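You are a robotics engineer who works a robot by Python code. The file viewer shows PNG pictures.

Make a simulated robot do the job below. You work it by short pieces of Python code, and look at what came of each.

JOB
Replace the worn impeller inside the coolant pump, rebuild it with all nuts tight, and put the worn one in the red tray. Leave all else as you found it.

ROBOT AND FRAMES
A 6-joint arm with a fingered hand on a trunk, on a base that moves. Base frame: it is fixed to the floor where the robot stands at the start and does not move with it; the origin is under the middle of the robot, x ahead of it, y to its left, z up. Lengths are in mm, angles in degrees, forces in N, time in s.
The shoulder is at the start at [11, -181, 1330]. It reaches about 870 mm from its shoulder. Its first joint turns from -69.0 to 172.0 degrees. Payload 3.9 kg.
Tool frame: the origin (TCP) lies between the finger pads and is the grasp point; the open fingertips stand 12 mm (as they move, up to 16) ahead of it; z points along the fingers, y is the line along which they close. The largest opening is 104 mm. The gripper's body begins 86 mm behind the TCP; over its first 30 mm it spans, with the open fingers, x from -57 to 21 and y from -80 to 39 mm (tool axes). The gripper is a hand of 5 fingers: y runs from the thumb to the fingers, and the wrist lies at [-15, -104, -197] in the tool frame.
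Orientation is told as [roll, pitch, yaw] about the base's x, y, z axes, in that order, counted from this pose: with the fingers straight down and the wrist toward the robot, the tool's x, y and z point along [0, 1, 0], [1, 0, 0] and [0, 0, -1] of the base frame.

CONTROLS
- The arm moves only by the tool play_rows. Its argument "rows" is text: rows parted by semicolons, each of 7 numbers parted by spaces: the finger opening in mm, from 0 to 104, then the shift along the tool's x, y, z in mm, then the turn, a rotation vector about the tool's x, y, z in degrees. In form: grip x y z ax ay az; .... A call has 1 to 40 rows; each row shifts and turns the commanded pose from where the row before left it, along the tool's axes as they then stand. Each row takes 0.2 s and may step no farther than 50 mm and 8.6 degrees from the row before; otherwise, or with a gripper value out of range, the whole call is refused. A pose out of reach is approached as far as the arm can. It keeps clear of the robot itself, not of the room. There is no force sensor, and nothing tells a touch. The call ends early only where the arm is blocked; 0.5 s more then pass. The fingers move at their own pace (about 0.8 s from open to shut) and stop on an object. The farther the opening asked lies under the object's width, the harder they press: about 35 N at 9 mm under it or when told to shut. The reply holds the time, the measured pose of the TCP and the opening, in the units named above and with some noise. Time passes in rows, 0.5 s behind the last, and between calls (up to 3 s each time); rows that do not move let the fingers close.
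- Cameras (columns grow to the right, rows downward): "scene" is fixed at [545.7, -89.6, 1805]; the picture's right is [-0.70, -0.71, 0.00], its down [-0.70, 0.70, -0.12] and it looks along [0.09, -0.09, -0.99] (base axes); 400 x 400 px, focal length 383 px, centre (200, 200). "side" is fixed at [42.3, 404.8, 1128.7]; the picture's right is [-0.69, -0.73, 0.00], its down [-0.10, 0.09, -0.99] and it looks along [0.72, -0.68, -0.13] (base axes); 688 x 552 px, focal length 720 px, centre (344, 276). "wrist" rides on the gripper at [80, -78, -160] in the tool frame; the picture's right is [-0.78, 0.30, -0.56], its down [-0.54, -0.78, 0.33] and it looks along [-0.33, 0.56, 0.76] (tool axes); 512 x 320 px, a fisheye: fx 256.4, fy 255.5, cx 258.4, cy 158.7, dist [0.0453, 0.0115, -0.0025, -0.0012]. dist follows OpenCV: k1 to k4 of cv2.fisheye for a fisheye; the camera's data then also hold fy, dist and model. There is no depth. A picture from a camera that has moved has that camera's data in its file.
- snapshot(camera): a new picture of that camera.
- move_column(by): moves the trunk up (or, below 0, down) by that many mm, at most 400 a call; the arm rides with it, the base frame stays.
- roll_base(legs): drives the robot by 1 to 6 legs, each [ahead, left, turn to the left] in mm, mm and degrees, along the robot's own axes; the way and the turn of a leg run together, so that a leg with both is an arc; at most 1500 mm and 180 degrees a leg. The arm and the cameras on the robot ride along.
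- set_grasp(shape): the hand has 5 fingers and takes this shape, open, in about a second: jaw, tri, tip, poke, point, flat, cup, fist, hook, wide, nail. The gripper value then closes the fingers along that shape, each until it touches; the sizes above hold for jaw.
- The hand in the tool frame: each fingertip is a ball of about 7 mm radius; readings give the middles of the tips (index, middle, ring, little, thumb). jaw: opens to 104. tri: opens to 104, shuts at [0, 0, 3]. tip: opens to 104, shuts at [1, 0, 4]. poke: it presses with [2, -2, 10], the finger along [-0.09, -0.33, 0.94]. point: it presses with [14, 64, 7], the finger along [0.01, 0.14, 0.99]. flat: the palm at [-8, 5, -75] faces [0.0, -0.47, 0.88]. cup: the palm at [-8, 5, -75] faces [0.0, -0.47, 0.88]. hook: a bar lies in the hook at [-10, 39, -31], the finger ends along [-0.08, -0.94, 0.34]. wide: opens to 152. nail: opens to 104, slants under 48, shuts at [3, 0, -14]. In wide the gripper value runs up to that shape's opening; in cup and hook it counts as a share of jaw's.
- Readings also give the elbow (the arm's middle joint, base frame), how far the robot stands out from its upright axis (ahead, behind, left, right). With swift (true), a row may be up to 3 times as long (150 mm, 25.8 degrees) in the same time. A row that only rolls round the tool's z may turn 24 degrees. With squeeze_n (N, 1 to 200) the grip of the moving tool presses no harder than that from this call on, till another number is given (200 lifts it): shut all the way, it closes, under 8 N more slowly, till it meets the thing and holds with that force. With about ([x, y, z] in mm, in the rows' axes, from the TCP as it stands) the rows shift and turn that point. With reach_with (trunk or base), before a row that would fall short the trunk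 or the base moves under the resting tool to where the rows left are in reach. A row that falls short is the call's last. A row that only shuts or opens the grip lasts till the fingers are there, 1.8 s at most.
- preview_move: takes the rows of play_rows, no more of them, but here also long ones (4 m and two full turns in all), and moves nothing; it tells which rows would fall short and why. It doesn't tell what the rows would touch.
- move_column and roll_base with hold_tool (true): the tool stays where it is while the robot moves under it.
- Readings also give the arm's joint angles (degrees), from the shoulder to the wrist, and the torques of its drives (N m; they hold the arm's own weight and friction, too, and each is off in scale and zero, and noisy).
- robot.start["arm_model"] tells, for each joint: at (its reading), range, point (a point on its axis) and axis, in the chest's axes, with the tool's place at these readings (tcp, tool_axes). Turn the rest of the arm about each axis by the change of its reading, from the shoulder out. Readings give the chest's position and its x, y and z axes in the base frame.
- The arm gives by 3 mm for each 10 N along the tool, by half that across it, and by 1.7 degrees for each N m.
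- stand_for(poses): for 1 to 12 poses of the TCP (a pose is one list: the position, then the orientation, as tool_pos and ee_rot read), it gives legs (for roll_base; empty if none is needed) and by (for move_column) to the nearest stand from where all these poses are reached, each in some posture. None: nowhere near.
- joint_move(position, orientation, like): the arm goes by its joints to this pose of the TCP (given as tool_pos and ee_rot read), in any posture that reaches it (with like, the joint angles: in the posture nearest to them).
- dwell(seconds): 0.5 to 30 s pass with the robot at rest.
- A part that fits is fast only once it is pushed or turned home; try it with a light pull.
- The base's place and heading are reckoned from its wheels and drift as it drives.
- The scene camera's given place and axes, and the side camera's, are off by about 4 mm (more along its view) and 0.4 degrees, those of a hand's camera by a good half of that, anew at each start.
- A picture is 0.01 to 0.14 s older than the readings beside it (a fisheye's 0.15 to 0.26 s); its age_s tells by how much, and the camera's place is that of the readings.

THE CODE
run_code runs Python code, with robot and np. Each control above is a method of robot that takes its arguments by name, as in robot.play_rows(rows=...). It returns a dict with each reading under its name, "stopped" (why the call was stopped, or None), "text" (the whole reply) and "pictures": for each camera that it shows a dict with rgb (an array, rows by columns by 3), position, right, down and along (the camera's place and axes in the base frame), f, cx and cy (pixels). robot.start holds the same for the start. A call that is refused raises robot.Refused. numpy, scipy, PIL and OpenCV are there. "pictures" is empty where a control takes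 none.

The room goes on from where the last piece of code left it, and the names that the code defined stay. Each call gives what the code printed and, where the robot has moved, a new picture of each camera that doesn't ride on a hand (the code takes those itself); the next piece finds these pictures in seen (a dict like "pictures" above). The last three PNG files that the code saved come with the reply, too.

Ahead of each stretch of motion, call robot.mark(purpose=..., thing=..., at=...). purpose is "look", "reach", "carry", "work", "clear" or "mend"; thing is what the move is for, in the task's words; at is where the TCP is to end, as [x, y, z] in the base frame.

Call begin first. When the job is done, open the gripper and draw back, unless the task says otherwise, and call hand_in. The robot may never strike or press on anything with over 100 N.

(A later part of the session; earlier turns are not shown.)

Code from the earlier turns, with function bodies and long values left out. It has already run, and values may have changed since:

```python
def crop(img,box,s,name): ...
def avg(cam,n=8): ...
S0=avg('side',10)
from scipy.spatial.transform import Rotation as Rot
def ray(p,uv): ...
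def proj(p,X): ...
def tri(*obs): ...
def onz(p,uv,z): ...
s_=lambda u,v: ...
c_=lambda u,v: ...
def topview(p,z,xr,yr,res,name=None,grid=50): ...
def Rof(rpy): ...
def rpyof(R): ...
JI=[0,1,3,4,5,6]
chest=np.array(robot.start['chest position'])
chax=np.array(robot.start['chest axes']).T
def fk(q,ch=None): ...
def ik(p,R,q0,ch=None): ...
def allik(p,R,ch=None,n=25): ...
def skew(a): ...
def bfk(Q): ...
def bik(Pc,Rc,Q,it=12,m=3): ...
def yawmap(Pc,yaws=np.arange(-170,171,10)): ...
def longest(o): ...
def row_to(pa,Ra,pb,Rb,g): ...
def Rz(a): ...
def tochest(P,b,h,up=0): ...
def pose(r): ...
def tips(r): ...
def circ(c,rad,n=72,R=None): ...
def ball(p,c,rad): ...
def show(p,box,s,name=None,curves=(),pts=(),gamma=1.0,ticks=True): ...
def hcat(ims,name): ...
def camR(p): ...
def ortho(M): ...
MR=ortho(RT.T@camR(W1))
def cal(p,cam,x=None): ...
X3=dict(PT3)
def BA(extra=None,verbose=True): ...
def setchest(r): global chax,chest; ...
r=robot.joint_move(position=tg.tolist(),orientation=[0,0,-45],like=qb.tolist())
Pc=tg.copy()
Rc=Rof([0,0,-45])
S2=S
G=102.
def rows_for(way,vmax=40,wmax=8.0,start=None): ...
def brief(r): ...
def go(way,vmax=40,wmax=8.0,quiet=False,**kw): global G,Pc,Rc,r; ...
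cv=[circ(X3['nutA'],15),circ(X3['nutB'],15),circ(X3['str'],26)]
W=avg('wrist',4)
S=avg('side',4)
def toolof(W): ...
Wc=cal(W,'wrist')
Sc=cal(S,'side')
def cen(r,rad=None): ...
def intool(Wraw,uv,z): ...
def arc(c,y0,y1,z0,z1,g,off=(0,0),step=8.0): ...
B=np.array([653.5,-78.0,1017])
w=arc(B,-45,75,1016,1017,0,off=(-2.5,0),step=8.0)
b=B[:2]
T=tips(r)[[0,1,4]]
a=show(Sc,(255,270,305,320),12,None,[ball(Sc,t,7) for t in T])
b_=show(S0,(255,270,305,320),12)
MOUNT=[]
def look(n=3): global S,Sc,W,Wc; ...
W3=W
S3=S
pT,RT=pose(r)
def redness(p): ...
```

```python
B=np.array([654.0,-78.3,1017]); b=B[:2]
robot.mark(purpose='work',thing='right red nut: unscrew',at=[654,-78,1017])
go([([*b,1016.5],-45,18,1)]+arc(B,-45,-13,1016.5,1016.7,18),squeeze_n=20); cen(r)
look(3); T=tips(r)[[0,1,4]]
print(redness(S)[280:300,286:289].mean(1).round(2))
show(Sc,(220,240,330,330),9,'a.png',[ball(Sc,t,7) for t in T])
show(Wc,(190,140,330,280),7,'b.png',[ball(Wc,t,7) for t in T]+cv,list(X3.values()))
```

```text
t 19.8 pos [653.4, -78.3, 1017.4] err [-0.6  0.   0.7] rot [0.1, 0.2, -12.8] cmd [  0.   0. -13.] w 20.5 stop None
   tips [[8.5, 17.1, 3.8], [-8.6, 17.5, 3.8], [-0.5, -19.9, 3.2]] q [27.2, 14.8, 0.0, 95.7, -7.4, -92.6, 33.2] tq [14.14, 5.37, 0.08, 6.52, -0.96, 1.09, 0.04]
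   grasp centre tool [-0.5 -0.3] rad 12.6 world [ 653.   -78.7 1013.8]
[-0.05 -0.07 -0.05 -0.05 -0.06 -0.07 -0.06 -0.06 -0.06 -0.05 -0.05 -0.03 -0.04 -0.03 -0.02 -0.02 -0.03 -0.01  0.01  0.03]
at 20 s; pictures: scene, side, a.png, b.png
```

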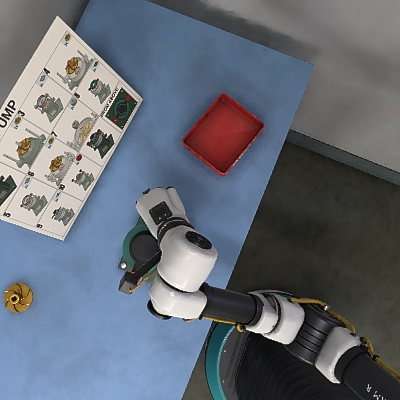

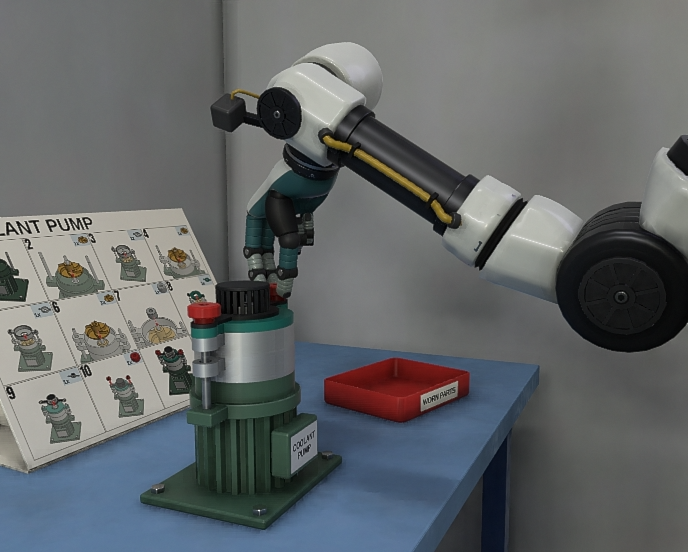

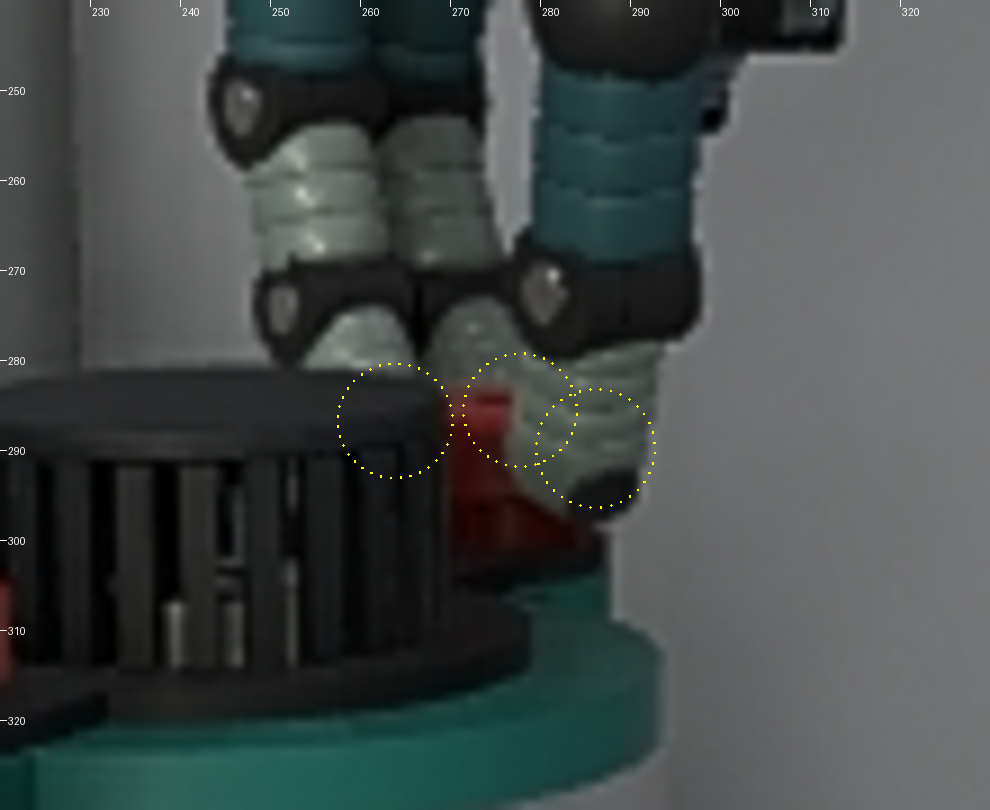

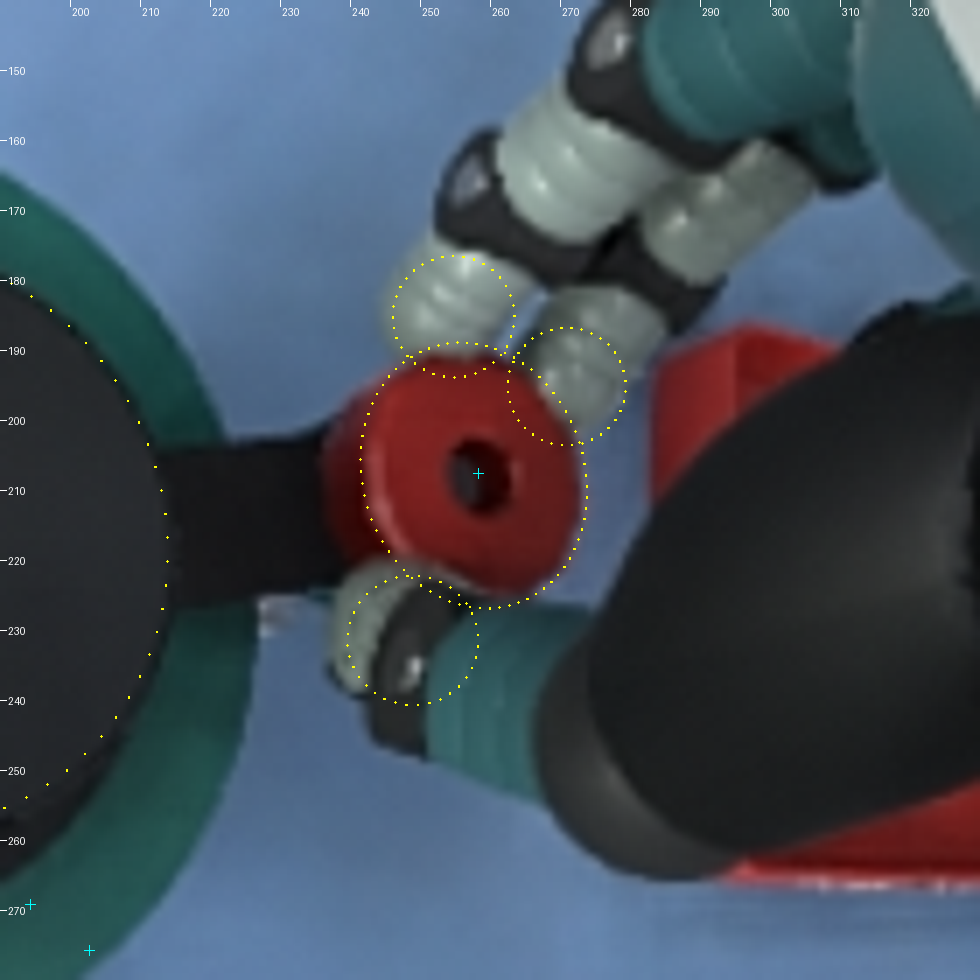

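```python
W4=W
B=np.array([653.6,-78.4,1017]); b=B[:2]
go(arc(B,-13,75,1016.7,1017.3,18)); cen(r)
look(4); T=tips(r)[[0,1,4]]
print(redness(S)[278:300,286:289].mean(1).round(2))
show(Sc,(220,240,330,330),9,'a.png',[ball(Sc,t,7) for t in T])
show(Wc,(190,140,330,280),7,'b.png',[ball(Wc,t,7) for t in T]+cv,list(X3.values()))
```

```text
t 22.5 pos [653.2, -78.9, 1016.6] err [-0.4 -0.5 -0.7] rot [0.1, -0.1, 75.1] cmd [ 0.  0. 75.] w 21.2 stop None
   tips [[8.5, 17.1, 3.8], [-9.1, 18.1, 3.0], [0.6, -19.1, 2.4]] q [34.6, 34.9, 0.0, 82.6, 61.6, -93.8, -45.5] tq [16.8, 7.61, 0.59, 6.44, 0.09, 1.12, -0.04]
   grasp centre tool [-1.3  0.3] rad 12.5 world [ 654.5  -79.  1013.5]
[-0.01 -0.01 -0.01 -0.01  0.05  0.23  0.49  0.85  1.06  1.14  1.08  1.06  1.06  1.06  1.02  0.87  0.55  0.11  0.02  0.    0.    0.01]
at 22 s; pictures: scene, side, a.png, b.png
```

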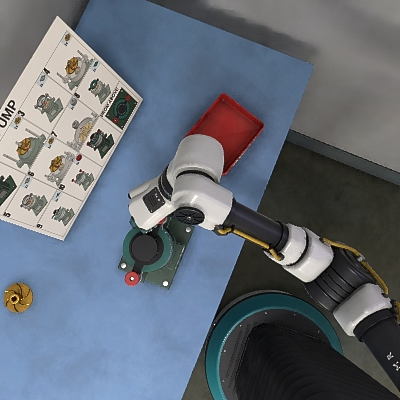

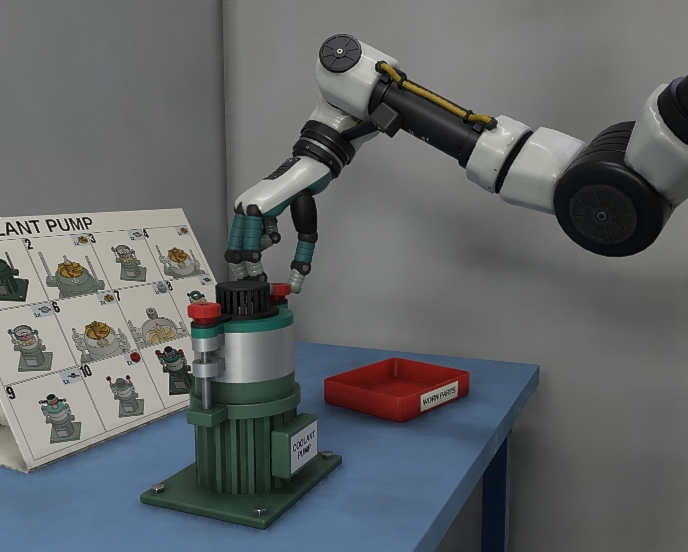

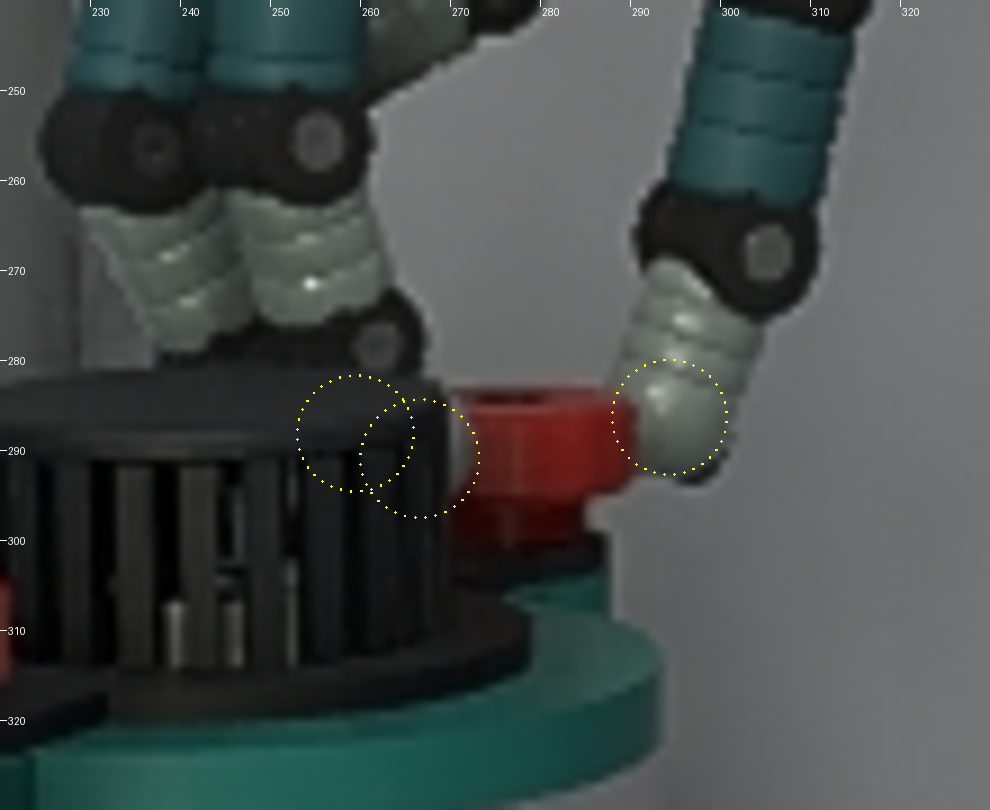

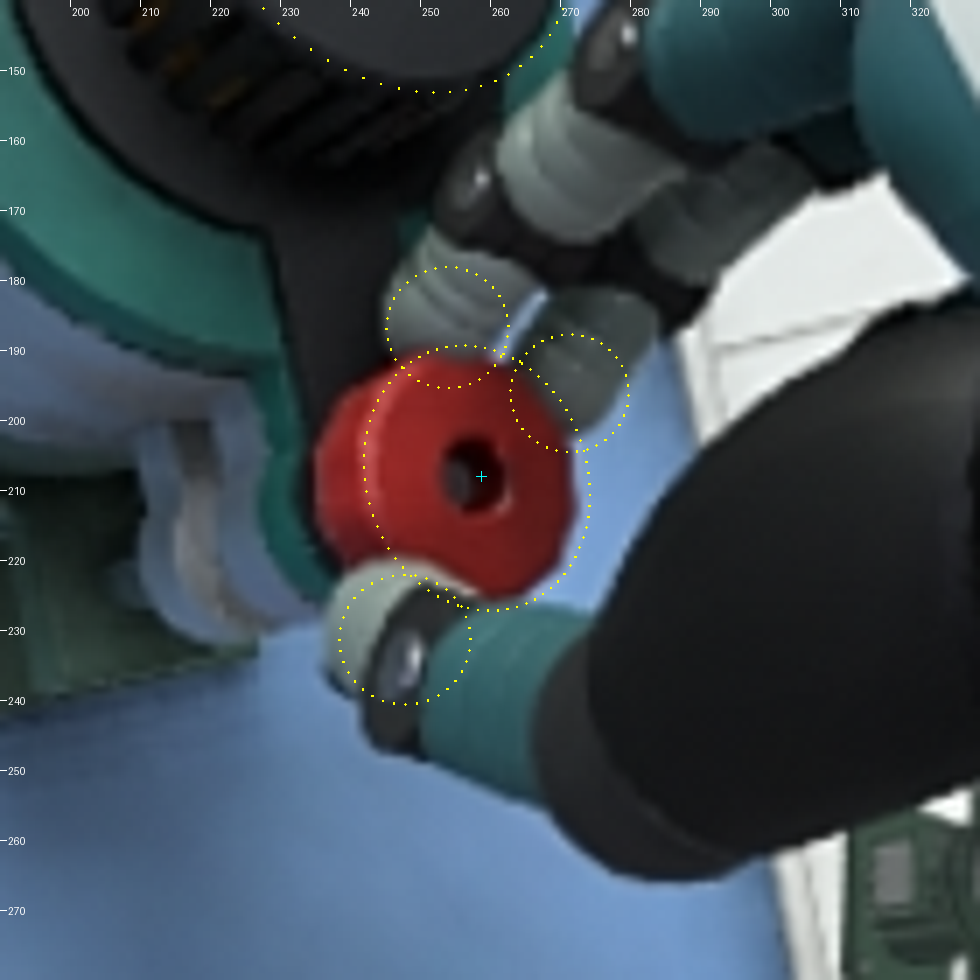

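```python
def rededges(p,u0,u1,v0,v1):
    pr=redness(p)[v0:v1,u0:u1].mean(1); h=0.5*np.median(np.sort(pr)[-6:]); i=np.where(pr>h)[0]; a,c=i[0],i[-1]
    return v0+.5+a-(pr[a]-h)/(pr[a]-pr[a-1]), v0+.5+c+(pr[c]-h)/(pr[c]-pr[c+1])
refB=rededges(S0,286,289,270,300)
def riseB(p): 
    e=rededges(p,286,289,262,300); return (np.array(refB)-e)*775/720.5
print(riseB(S3),riseB(S))
def spin(c,y,z,g,step,y0=None):
    y0=rpyof(Rc)[2] if y0 is None else y0
    return ([c[0],c[1],z],y,g,int(np.ceil(abs(y-y0)/step-1e-6)))
def cycle(c,ya,yb,zg,ze,gopen=37,gshut=18,sq=20,step=16):
    y=rpyof(Rc)[2]; z=Pc[2]
    way=[(Pc.copy(),y,gopen,1),([*c,zg],y-np.sign(y-ya)*6,gopen,1),spin(c,ya,zg,gopen,23.5,y-np.sign(y-ya)*6),([*c,zg],ya,gshut,1),([*c,ze],ya+np.sign(yb-ya)*8,gshut,1),spin(c,yb,ze,gshut,step,ya+np.sign(yb-ya)*8)]
    return go(way,squeeze_n=sq)
cycle(b,-48,78,1016.8,1019.0); cen(r); look(3); print(riseB(S))
show(Sc,(220,240,330,330),9,'a.png')
```

```text
[0.09 0.36] [0.44 0.7 ]
t 28.0 pos [652.6, -78.3, 1018.5] err [-1.   0.1 -0.5] rot [0.0, -0.2, 78.4] cmd [ 0.  0. 78.] w 21.0 stop None
   tips [[9.9, 15.8, 3.7], [-9.0, 16.6, 3.2], [0.8, -20.3, 3.3]] q [36.0, 34.7, 0.0, 80.8, 62.5, -95.5, -49.2] tq [17.25, 7.77, 0.09, 7.1, -0.11, 1.16, 0.01]
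   grasp centre tool [-0.3 -0.8] rad 12.5 world [ 652.7  -79.2 1015.1]
[0.87 1.22]
at 28 s; pictures: scene, side, a.png
```

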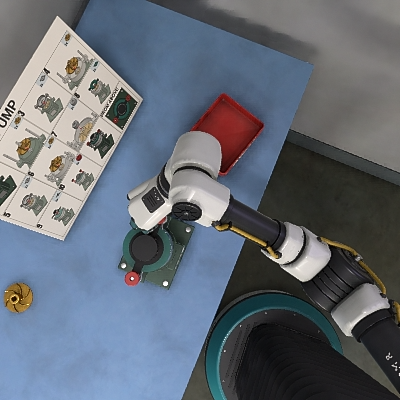

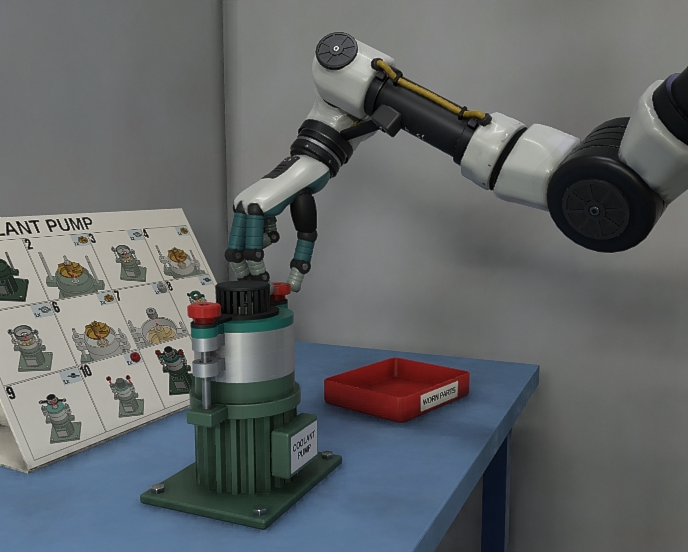

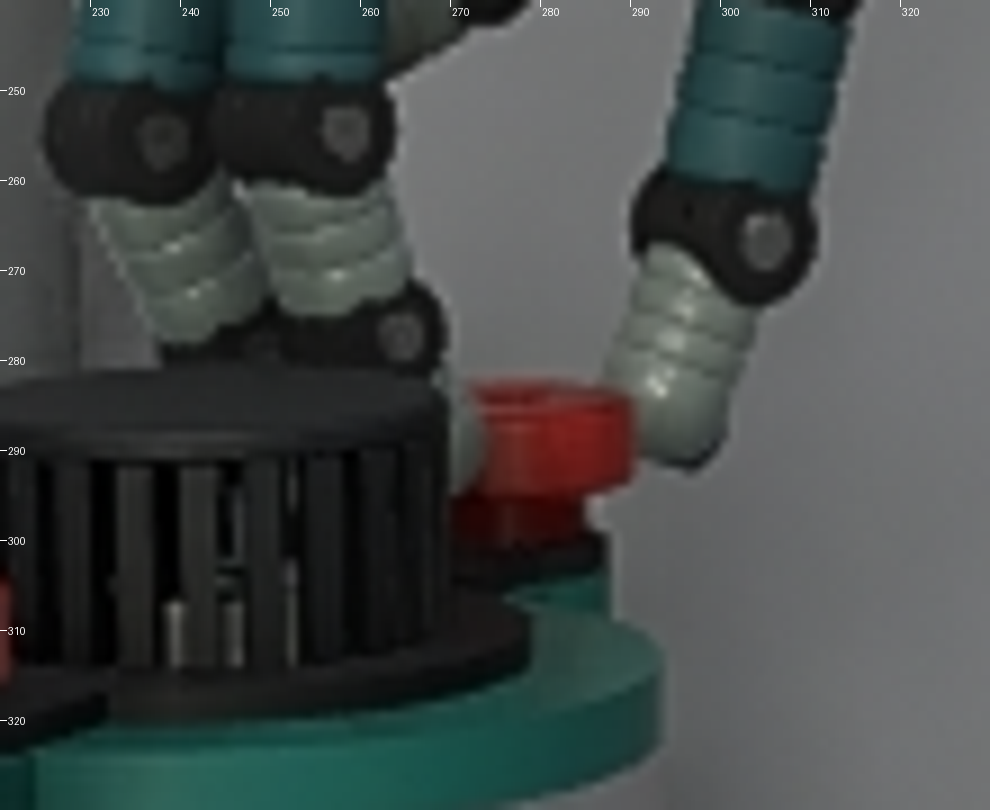

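```python
h=1.05; B=np.array([653.4,-78.6,1017]); b=B[:2]
for i in range(4):
    cycle(b,-48,78,1015.6+h,1015.6+h+2.6); c,w=cen(r); look(3); e=riseB(S); print('RISE',e); hn=e.mean()
    d=hn-h; h=hn
    if d>0.9 or d<0.2 or np.abs(c).max()>3: break
show(Sc,(220,240,330,330),9,'a.png')
show(Wc,(190,140,330,280),7,'b.png')
```

```text
t 33.8 pos [653.8, -78.2, 1018.5] err [ 0.4  0.4 -0.8] rot [-0.2, -0.2, 78.1] cmd [ 0.  0. 78.] w 21.4 stop None
   tips [[9.1, 17.4, 4.1], [-8.5, 17.7, 2.7], [0.8, -20.3, 3.3]] q [35.8, 34.7, 0.0, 81.1, 62.3, -95.3, -48.8] tq [17.19, 7.89, 0.63, 6.82, 0.71, 1.13, -0.01]
   grasp centre tool [-0.  -0.4] rad 13.0 world [ 653.7  -78.5 1015.1]
RISE [1.42 1.52]
t 39.5 pos [653.3, -77.9, 1019.2] err [-0.1  0.7 -0.5] rot [0.1, -0.3, 78.1] cmd [ 0.  0. 78.] w 20.6 stop None
   tips [[9.1, 17.4, 4.1], [-8.5, 17.6, 4.5], [-0.2, -19.4, 3.0]] q [35.9, 34.8, 0.0, 81.2, 62.7, -95.5, -48.6] tq [17.09, 7.33, 0.38, 6.58, 0.33, 0.93, -0.13]
   grasp centre tool [0.1 0.1] rad 12.5 world [ 653.2  -77.8 1015.3]
RISE [2.07 2.02]
t 45.2 pos [653.3, -80.0, 1019.7] err [-0.1 -1.4 -0.5] rot [0.2, -0.3, 78.2] cmd [ 0.  0. 78.] w 21.7 stop None
   tips [[8.8, 17.4, 4.0], [-9.2, 17.1, 3.2], [0.5, -19.1, 2.8]] q [35.9, 34.9, 0.0, 81.1, 62.6, -95.6, -48.7] tq [16.72, 8.09, -0.07, 7.5, 0.42, 1.35, 0.0]
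   grasp centre tool [0.1 0.2] rad 12.3 world [ 653.2  -79.8 1016.4]
RISE [2.45 2.37]
t 50.8 pos [652.9, -79.9, 1019.9] err [-0.5 -1.3 -0.7] rot [0.2, 0.0, 78.1] cmd [ 0.  0. 78.] w 22.2 stop None
   tips [[9.5, 17.3, 3.7], [-9.5, 18.3, 2.6], [-0.4, -18.8, 3.5]] q [35.9, 34.8, 0.0, 81.2, 62.5, -95.7, -48.4] tq [17.26, 7.75, 0.22, 7.26, 0.42, 1.45, -0.01]
   grasp centre tool [-0.9  0.7] rad 12.6 world [ 653.9  -79.4 1016.6]
RISE [2.85 2.78]
at 51 s; pictures: scene, side, a.png, b.png
```

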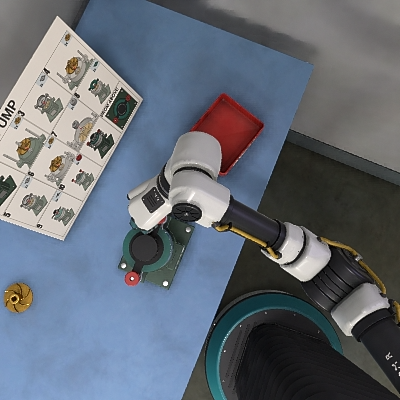

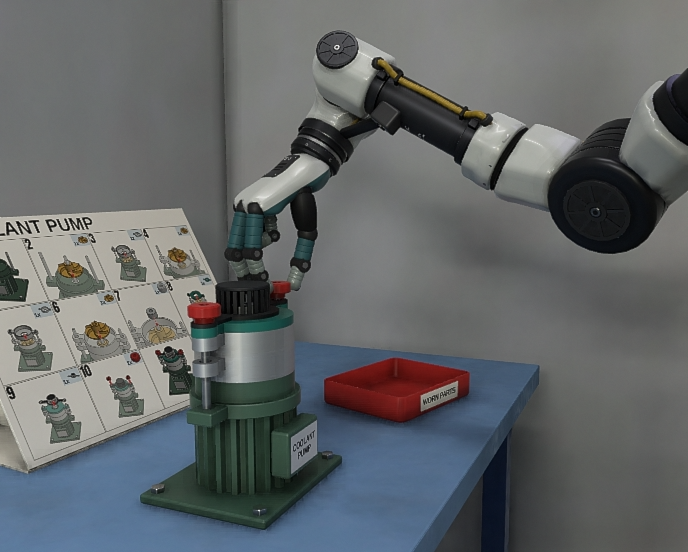

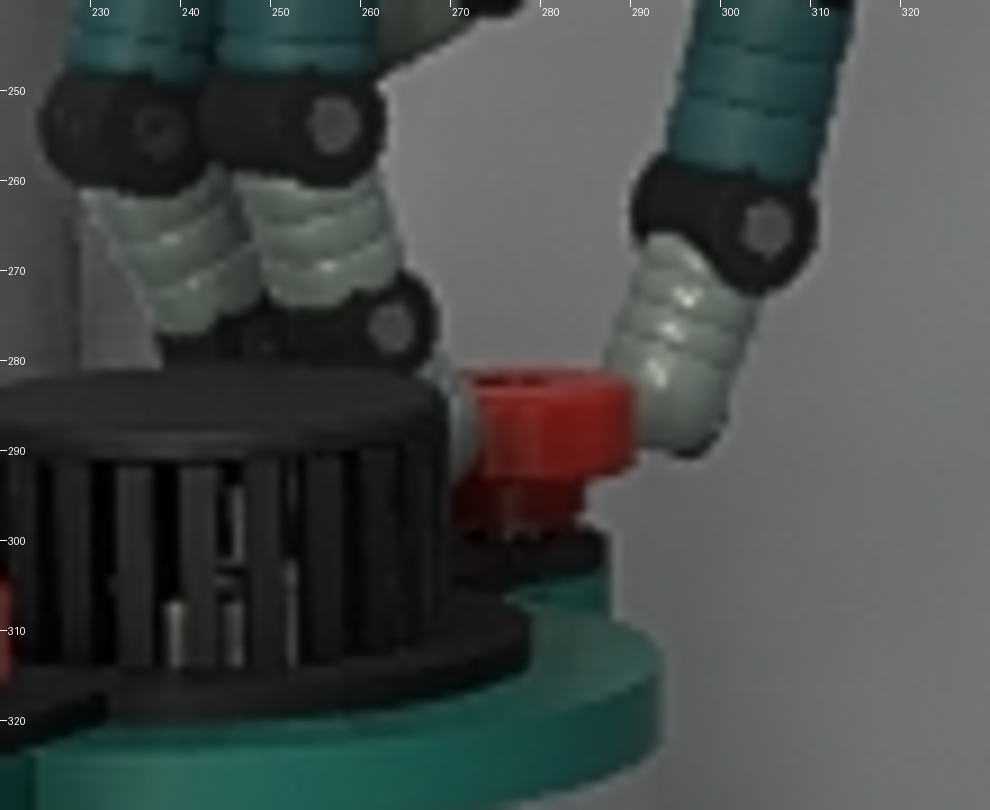

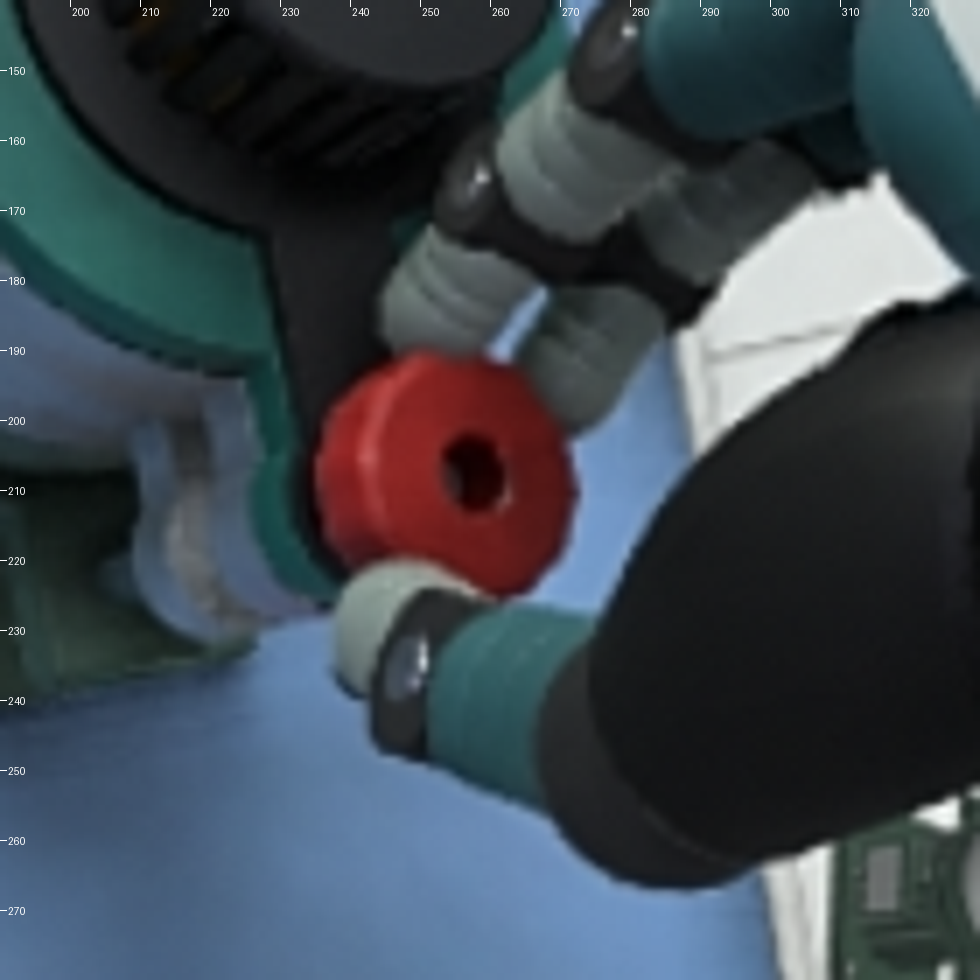

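```python
B=np.array([653.3,-78.7,1017]); b=B[:2]
for i in range(5):
    cycle(b,-64,88,1015.4+h,1015.4+h+2.8,gopen=35,step=18.1); c,w=cen(r); look(3); e=riseB(S); print('RISE',e); hn=e.mean()
    d=hn-h; h=hn
    if d>0.95 or d<0.25 or np.abs(c).max()>3: break
show(Sc,(220,240,330,330),9,'a.png')
show(Wc,(190,140,330,280),7,'b.png')
```

```text
t 56.3 pos [654.0, -78.7, 1020.7] err [ 0.7  0.  -0.3] rot [0.0, -0.1, 88.2] cmd [ 0.  0. 88.] w 21.1 stop None
   tips [[7.9, 16.7, 4.1], [-8.1, 16.8, 3.6], [0.8, -20.3, 2.2]] q [40.5, 33.4, 0.0, 74.9, 63.6, -101.3, -59.5] tq [17.71, 7.16, 0.48, 6.3, 0.68, 0.77, -0.02]
   grasp centre tool [-0.2 -0.9] rad 12.4 world [ 654.2  -79.6 1017.4]
RISE [3.59 3.39]
t 62.0 pos [652.6, -80.4, 1021.7] err [-0.7 -1.7  0. ] rot [-0.1, -0.1, 88.2] cmd [ 0.  0. 88.] w 22.0 stop None
   tips [[9.0, 17.6, 4.6], [-9.6, 18.0, 3.6], [1.4, -19.8, 2.9]] q [40.4, 33.5, 0.0, 75.0, 63.7, -101.2, -59.5] tq [18.16, 7.21, 0.15, 7.72, 0.43, 1.2, -0.07]
   grasp centre tool [-0.7  0.1] rad 13.0 world [ 653.3  -80.3 1018. ]
RISE [3.87 3.71]
t 67.9 pos [654.0, -79.8, 1022.4] err [ 0.7 -1.1  0.4] rot [0.0, -0.5, 88.1] cmd [ 0.  0. 88.] w 21.4 stop None
   tips [[7.8, 17.7, 3.4], [-9.6, 16.9, 4.5], [1.4, -19.8, 2.9]] q [40.3, 33.7, 0.0, 75.1, 64.1, -101.0, -59.3] tq [18.42, 6.73, 0.51, 7.7, 0.9, 1.07, 0.05]
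   grasp centre tool [-0.1 -0.2] rad 12.6 world [ 654.1  -80.  1018.8]
RISE [4.12 4.27]
t 73.6 pos [652.4, -79.1, 1022.3] err [-0.9 -0.4 -0.1] rot [0.1, -0.3, 88.1] cmd [ 0.  0. 88.] w 21.8 stop None
   tips [[9.4, 17.0, 3.4], [-9.6, 16.9, 4.5], [0.1, -19.8, 3.1]] q [40.2, 33.6, 0.0, 75.3, 64.0, -101.2, -59.0] tq [17.78, 7.59, 0.43, 6.84, 0.53, 0.4, 0.04]
   grasp centre tool [-0.  -0.2] rad 12.6 world [ 652.4  -79.3 1018.6]
RISE [4.7 4.7]
t 79.5 pos [653.2, -79.6, 1024.6] err [-0.1 -0.9  1.7] rot [-0.2, -0.2, 88.4] cmd [ 0.  0. 88.] w 21.7 stop None
   tips [[9.4, 17.0, 3.4], [-9.6, 16.9, 4.5], [1.5, -19.1, 3.5]] q [40.6, 33.5, 0.0, 75.1, 63.9, -101.4, -59.3] tq [15.73, 6.73, 0.27, 5.89, 0.54, 0.71, 0.05]
   grasp centre tool [-0.   0.1] rad 12.3 world [ 653.2  -79.4 1020.8]
RISE [6.62 6.91]
at 80 s; pictures: scene, side, a.png, b.png
```

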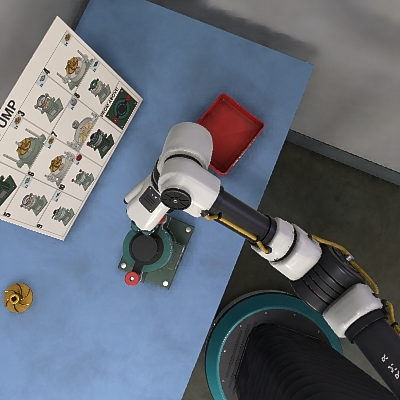

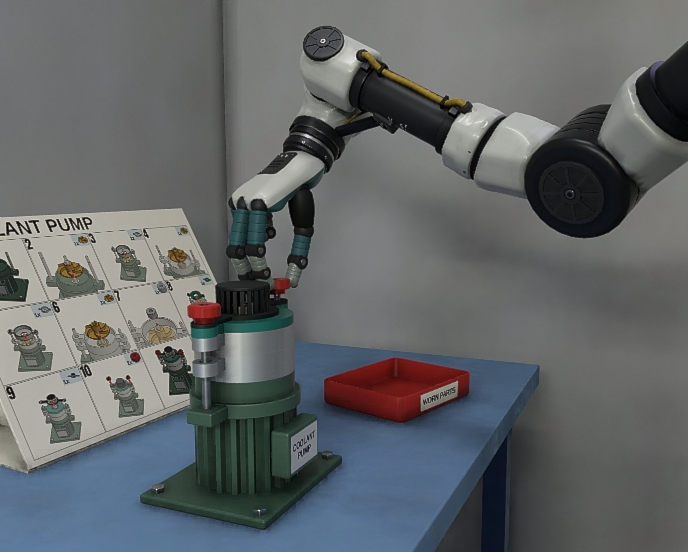

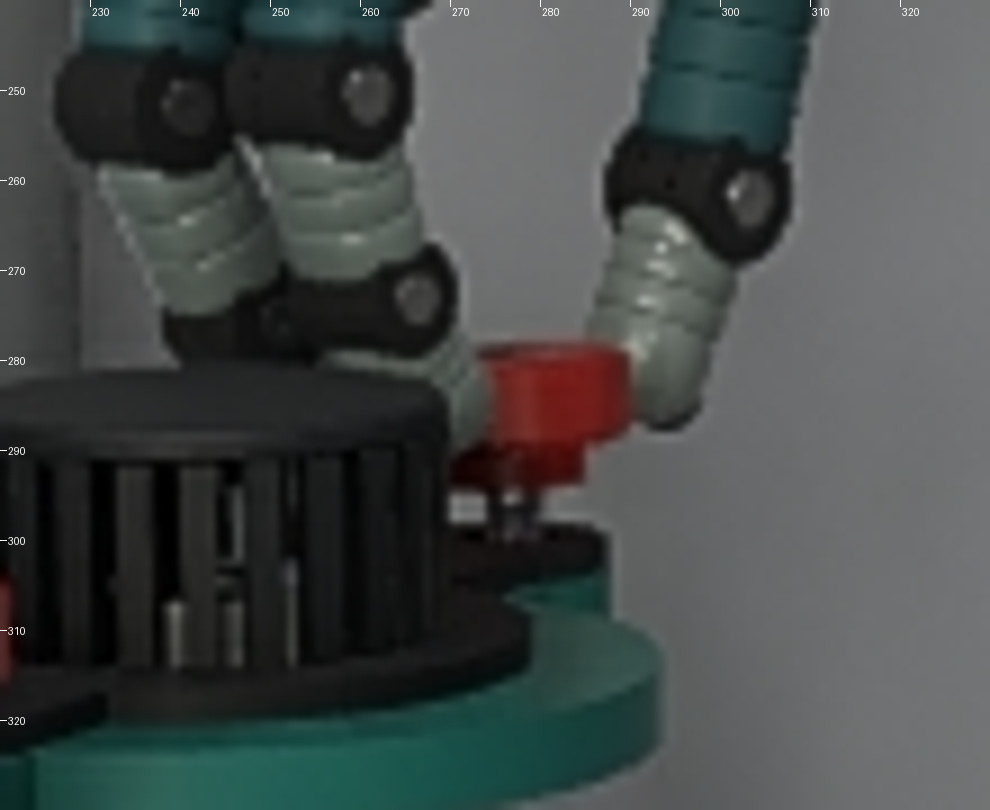

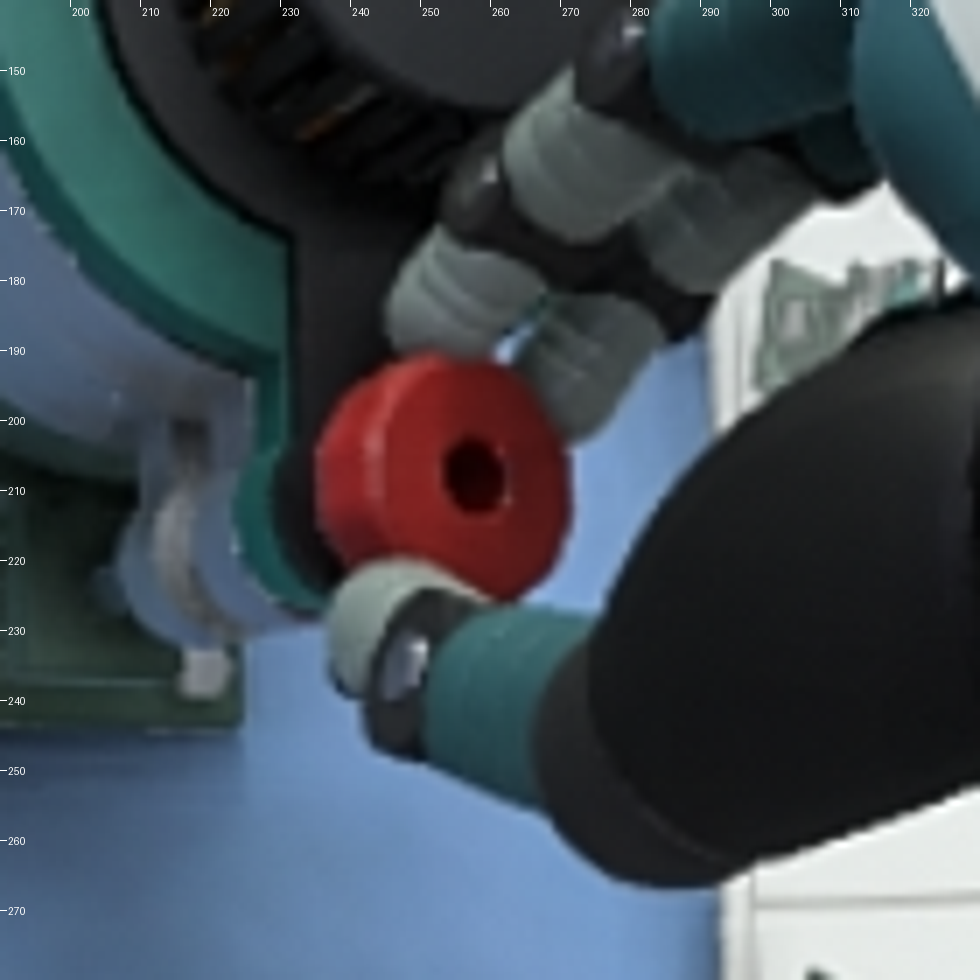

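```python
from scipy.interpolate import PchipInterpolator
CEN=np.array([627.6,-15.2]); PY=22.3
def uvw(u,v,z): return np.r_[CEN+Rz(PY)[:2,:2]@[u,v],z]
def touv(p): return (np.array(p)[:2]-CEN)@Rz(PY)[:2,:2]
o,d=ray(cal(S0,'side'),s_(608,1190)); t=np.linalg.norm(X3['c2'][:2]-o[:2])/np.linalg.norm(d[:2]); print('table z',o+d*t)
def flow(pts,s0=12,s1=8,smax=45,acc=14,wmax=8.0):
    """pts: (xyz,yaw,grip); smooth path from the commanded pose, one row per step"""
    K=np.array([np.r_[Pc,rpyof(Rc)[2],G]]+[np.r_[p[0],p[1],p[2]] for p in pts],float)
    L=np.r_[0,np.cumsum(np.maximum(np.linalg.norm(np.diff(K[:,:3],axis=0),axis=1),np.abs(np.diff(K[:,3]))*2)+1e-3)]
    f=PchipInterpolator(L,K); ss=np.linspace(0,L[-1],600); F=f(ss); dl=np.linalg.norm(np.diff(F[:,:3],axis=0),axis=1); dy=np.abs(np.diff(F[:,3]))
    a=np.cumsum(dl); v=np.minimum(smax,np.minimum(np.sqrt(s0**2+2*acc*a),np.sqrt(s1**2+2*acc*(a[-1]-a))))
    tt=np.r_[0,np.cumsum(np.maximum(dl/v,dy/wmax))]; n=max(1,int(np.ceil(tt[-1])))
    X=f(np.interp(np.linspace(0,tt[-1],n+1)[1:],tt,ss))
    return [(x[:3],float(x[3]),float(x[4]),1) for x in X]
def check(way,verbose=False):
    setchest(r); q=np.array(r['joint angles'])[JI][None]; worst=0; svm=1e9; qs=[]
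    for w in way:
        R=Rof([0,0,w[1]]) if np.isscalar(w[1]) else w[1]
        q,e,dt,sv=bik((chax.T@(np.array(w[0])-chest))[None],(chax.T@R)[None],q,it=25,m=2); worst=max(worst,e[0]); svm=min(svm,sv[0]); qs.append(q[0])
        if verbose: print(np.round(w[0]),q[0].round(0),e.round(1),sv.round(0))
    qs=np.array(qs); el=chest+bfk(qs)[3][:,2]@chax.T
    print('check rows',len(way),'err',round(worst,1),'sv',round(svm),'qmin',qs.min(0).round(0),'qmax',qs.max(0).round(0),'elbow zmin',el[np.argmin(el[:,2])].round(0)); return worst<1 and svm>10
PARK={}
pk=uvw(-140,-55,837.0)
w=flow([([*b,1036],88,18),([*b,1048],86,18),(uvw(-70,-68,1052),75,18),(uvw(-135,-56,990),63,18),(uvw(-140,-55,880),60,18),(pk+[0,0,5],60,18)],s0=6,s1=7)
if check(w):
    robot.mark(purpose='carry',thing='right red nut to the table',at=pk.tolist())
    go(w+[(w[-1][0],60,18,1)]); cen(r); look(3)
    show(Sc,(290,440,420,552),8,'a.png',[circ([*pk[:2],820.5],10)])
    show(Wc,(190,140,330,280),7,'b.png')
    show(Sc,(220,240,330,330),9,'c.png')
```

```text
table z [531.22  36.22 820.94]
check rows 10 err 0.0 sv 26 qmin [ -13.   34.   75.   58. -102.  -59.] qmax [ 42.  72. 118.  80. -53. -13.] elbow zmin [ 184. -321. 1075.]
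t 83.0 pos [519.7, -121.0, 845.9] err [ 0.8 -1.8  3.9] rot [-0.3, -0.1, 59.8] cmd [ 0.  0. 60.] w 22.6 stop None
   tips [[7.7, 16.9, 2.3], [-8.7, 18.0, 4.8], [-0.8, -19.1, 3.1]] q [-8.7, 40.4, 0.0, 103.8, 57.0, -58.4, -29.7] tq [6.98, 9.46, 0.17, 5.64, -0.64, 0.49, 0.01]
   grasp centre tool [-1.7  0.1] rad 12.2 world [ 521.2 -121.7  842.5]
at 83 s; pictures: scene, side, a.png, b.png, c.png
```

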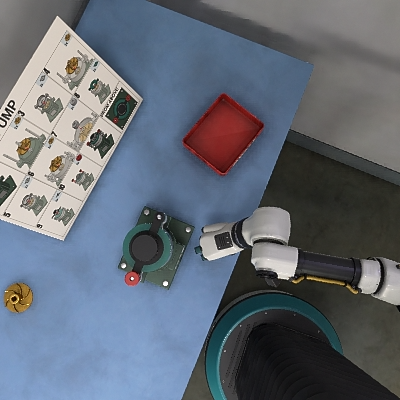

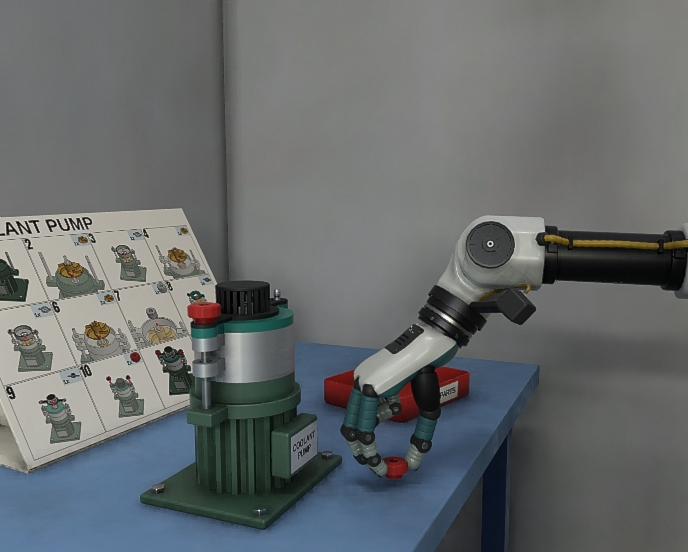

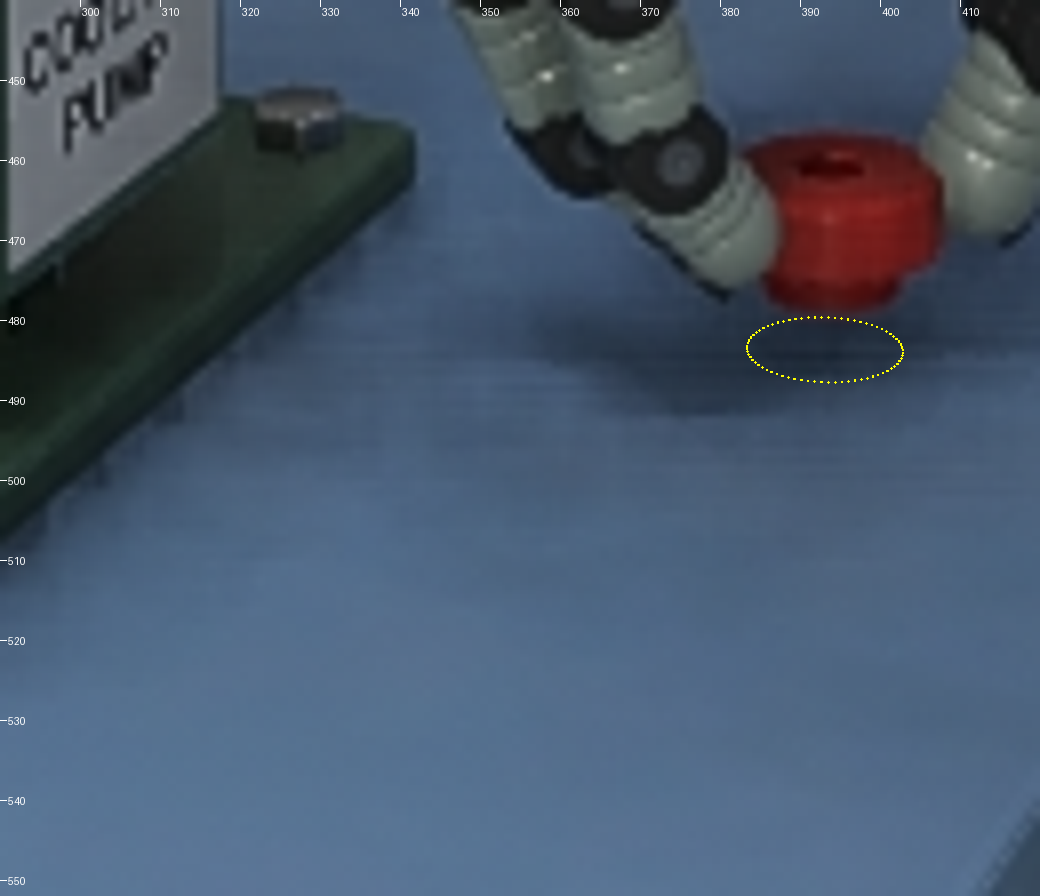

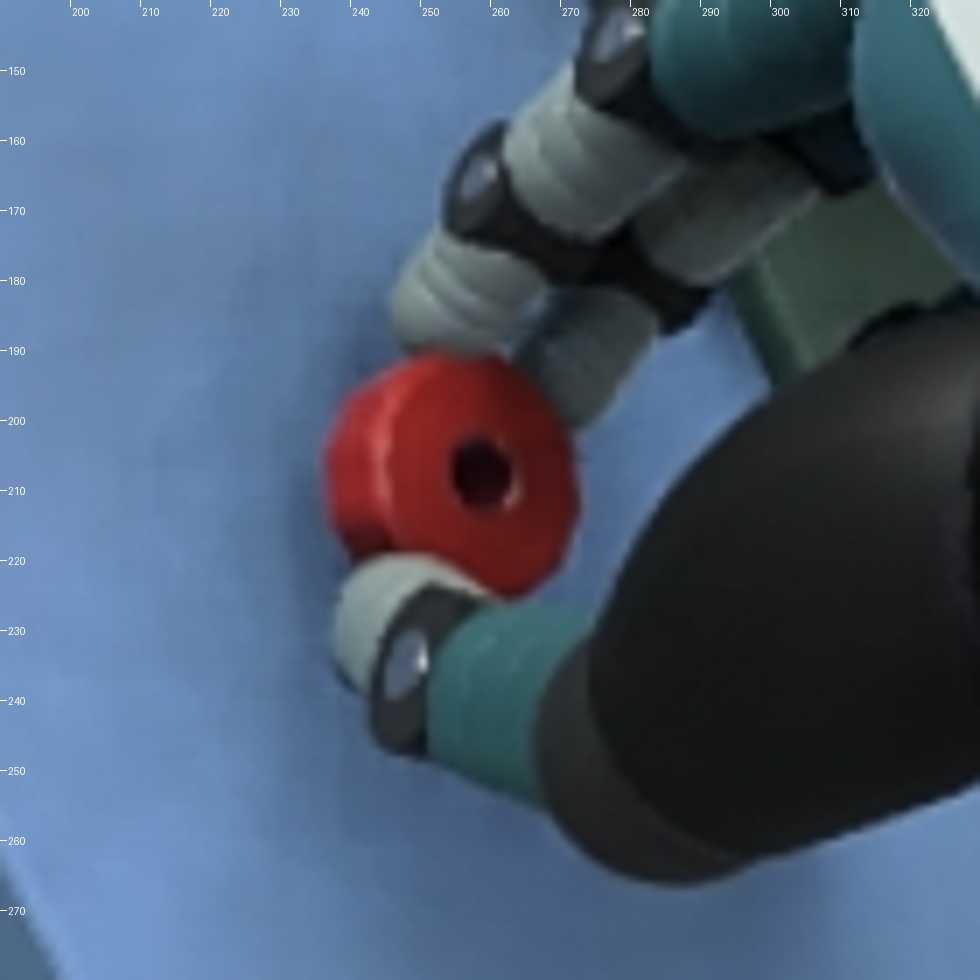

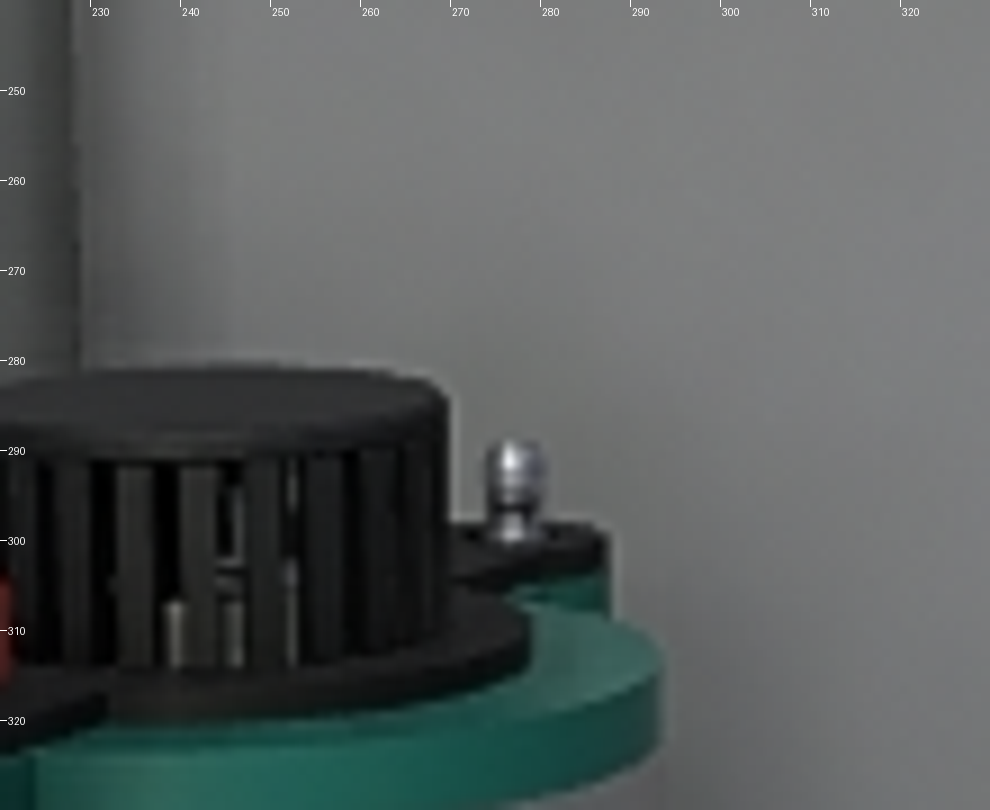

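```python
print(r['text'])
S5=S;r5=r
go([(Pc+[0,0,-6.5],60,18,2),(Pc+[0,0,-6.5],60,18,1)]); cen(r); look(3)
show(Sc,(330,440,420,510),10,'a.png',[circ([*np.array(r['tool_pos'])[:2],820.8],10)])
print(r['text'])
```

```text
time: 83.0
tool_pos: [519.7, -121.0, 845.9]
ee_rot: [-0.3, -0.1, 59.8]
width: 22.6
shape: tri
fingertips: [[7.7, 16.9, 2.3], [-8.7, 18.0, 4.8], [-24.9, -4.3, -66.2], [-37.1, -5.2, -70.6], [-0.8, -19.1, 3.1]]
joint angles: [-8.7, 40.4, 0.0, 103.8, 57.0, -58.4, -29.7]
joint torques: [6.98, 9.46, 0.17, 5.64, -0.64, 0.49, 0.01]
elbow: [183.8, -325.3, 1075.5]
joints allow a turn about the tool's z of: [160.0, -80.0]
trunk travel left (down, up): [-432.0, 25.0]
robot x, y, heading: [10.0, 33.3, 25.9]
stands out: [450.0, 306.0, 284.0, 474.0]
chest position: [-16.4, 13.9, 1329.3]
chest axes: [[0.8993, 0.4374, -0.0023], [-0.4374, 0.8993, 0.0035], [0.0036, -0.0021, 1.0]]
t 83.8 pos [520.6, -118.3, 837.8] err [1.7 0.9 2.3] rot [-0.3, -0.1, 59.8] cmd [ 0.  0. 60.] w 22.6 stop None
   tips [[7.7, 16.9, 2.3], [-8.7, 18.0, 4.8], [-0.8, -19.1, 3.1]] q [-8.0, 38.9, 0.0, 102.4, 56.3, -58.6, -31.0] tq [6.61, 9.99, -0.39, 5.63, -0.52, 0.55, 0.04]
   grasp centre tool [-1.7  0.1] rad 12.2 world [ 522.1 -119.   834.4]
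time: 83.8
tool_pos: [520.6, -118.3, 837.8]
ee_rot: [-0.3, -0.1, 59.8]
width: 22.6
shape: tri
fingertips: [[7.7, 16.9, 2.3], [-8.7, 18.0, 4.8], [-24.9, -4.3, -66.2], [-37.1, -5.2, -70.6], [-0.8, -19.1, 3.1]]
joint angles: [-8.0, 38.9, 0.0, 102.4, 56.3, -58.6, -31.0]
joint torques: [6.61, 9.99, -0.39, 5.63, -0.52, 0.55, 0.04]
elbow: [180.0, -316.7, 1070.4]
joints allow a turn about the tool's z of: [170.0, -80.0]
trunk travel left (down, up): [-432.0, 25.0]
robot x, y, heading: [10.0, 33.3, 25.9]
stands out: [451.0, 306.0, 284.0, 473.0]
chest position: [-16.4, 14.0, 1329.3]
chest axes: [[0.8993, 0.4374, -0.0023], [-0.4374, 0.8993, 0.0034], [0.0036, -0.002, 1.0]]
at 84 s; pictures: scene, side, a.png
```

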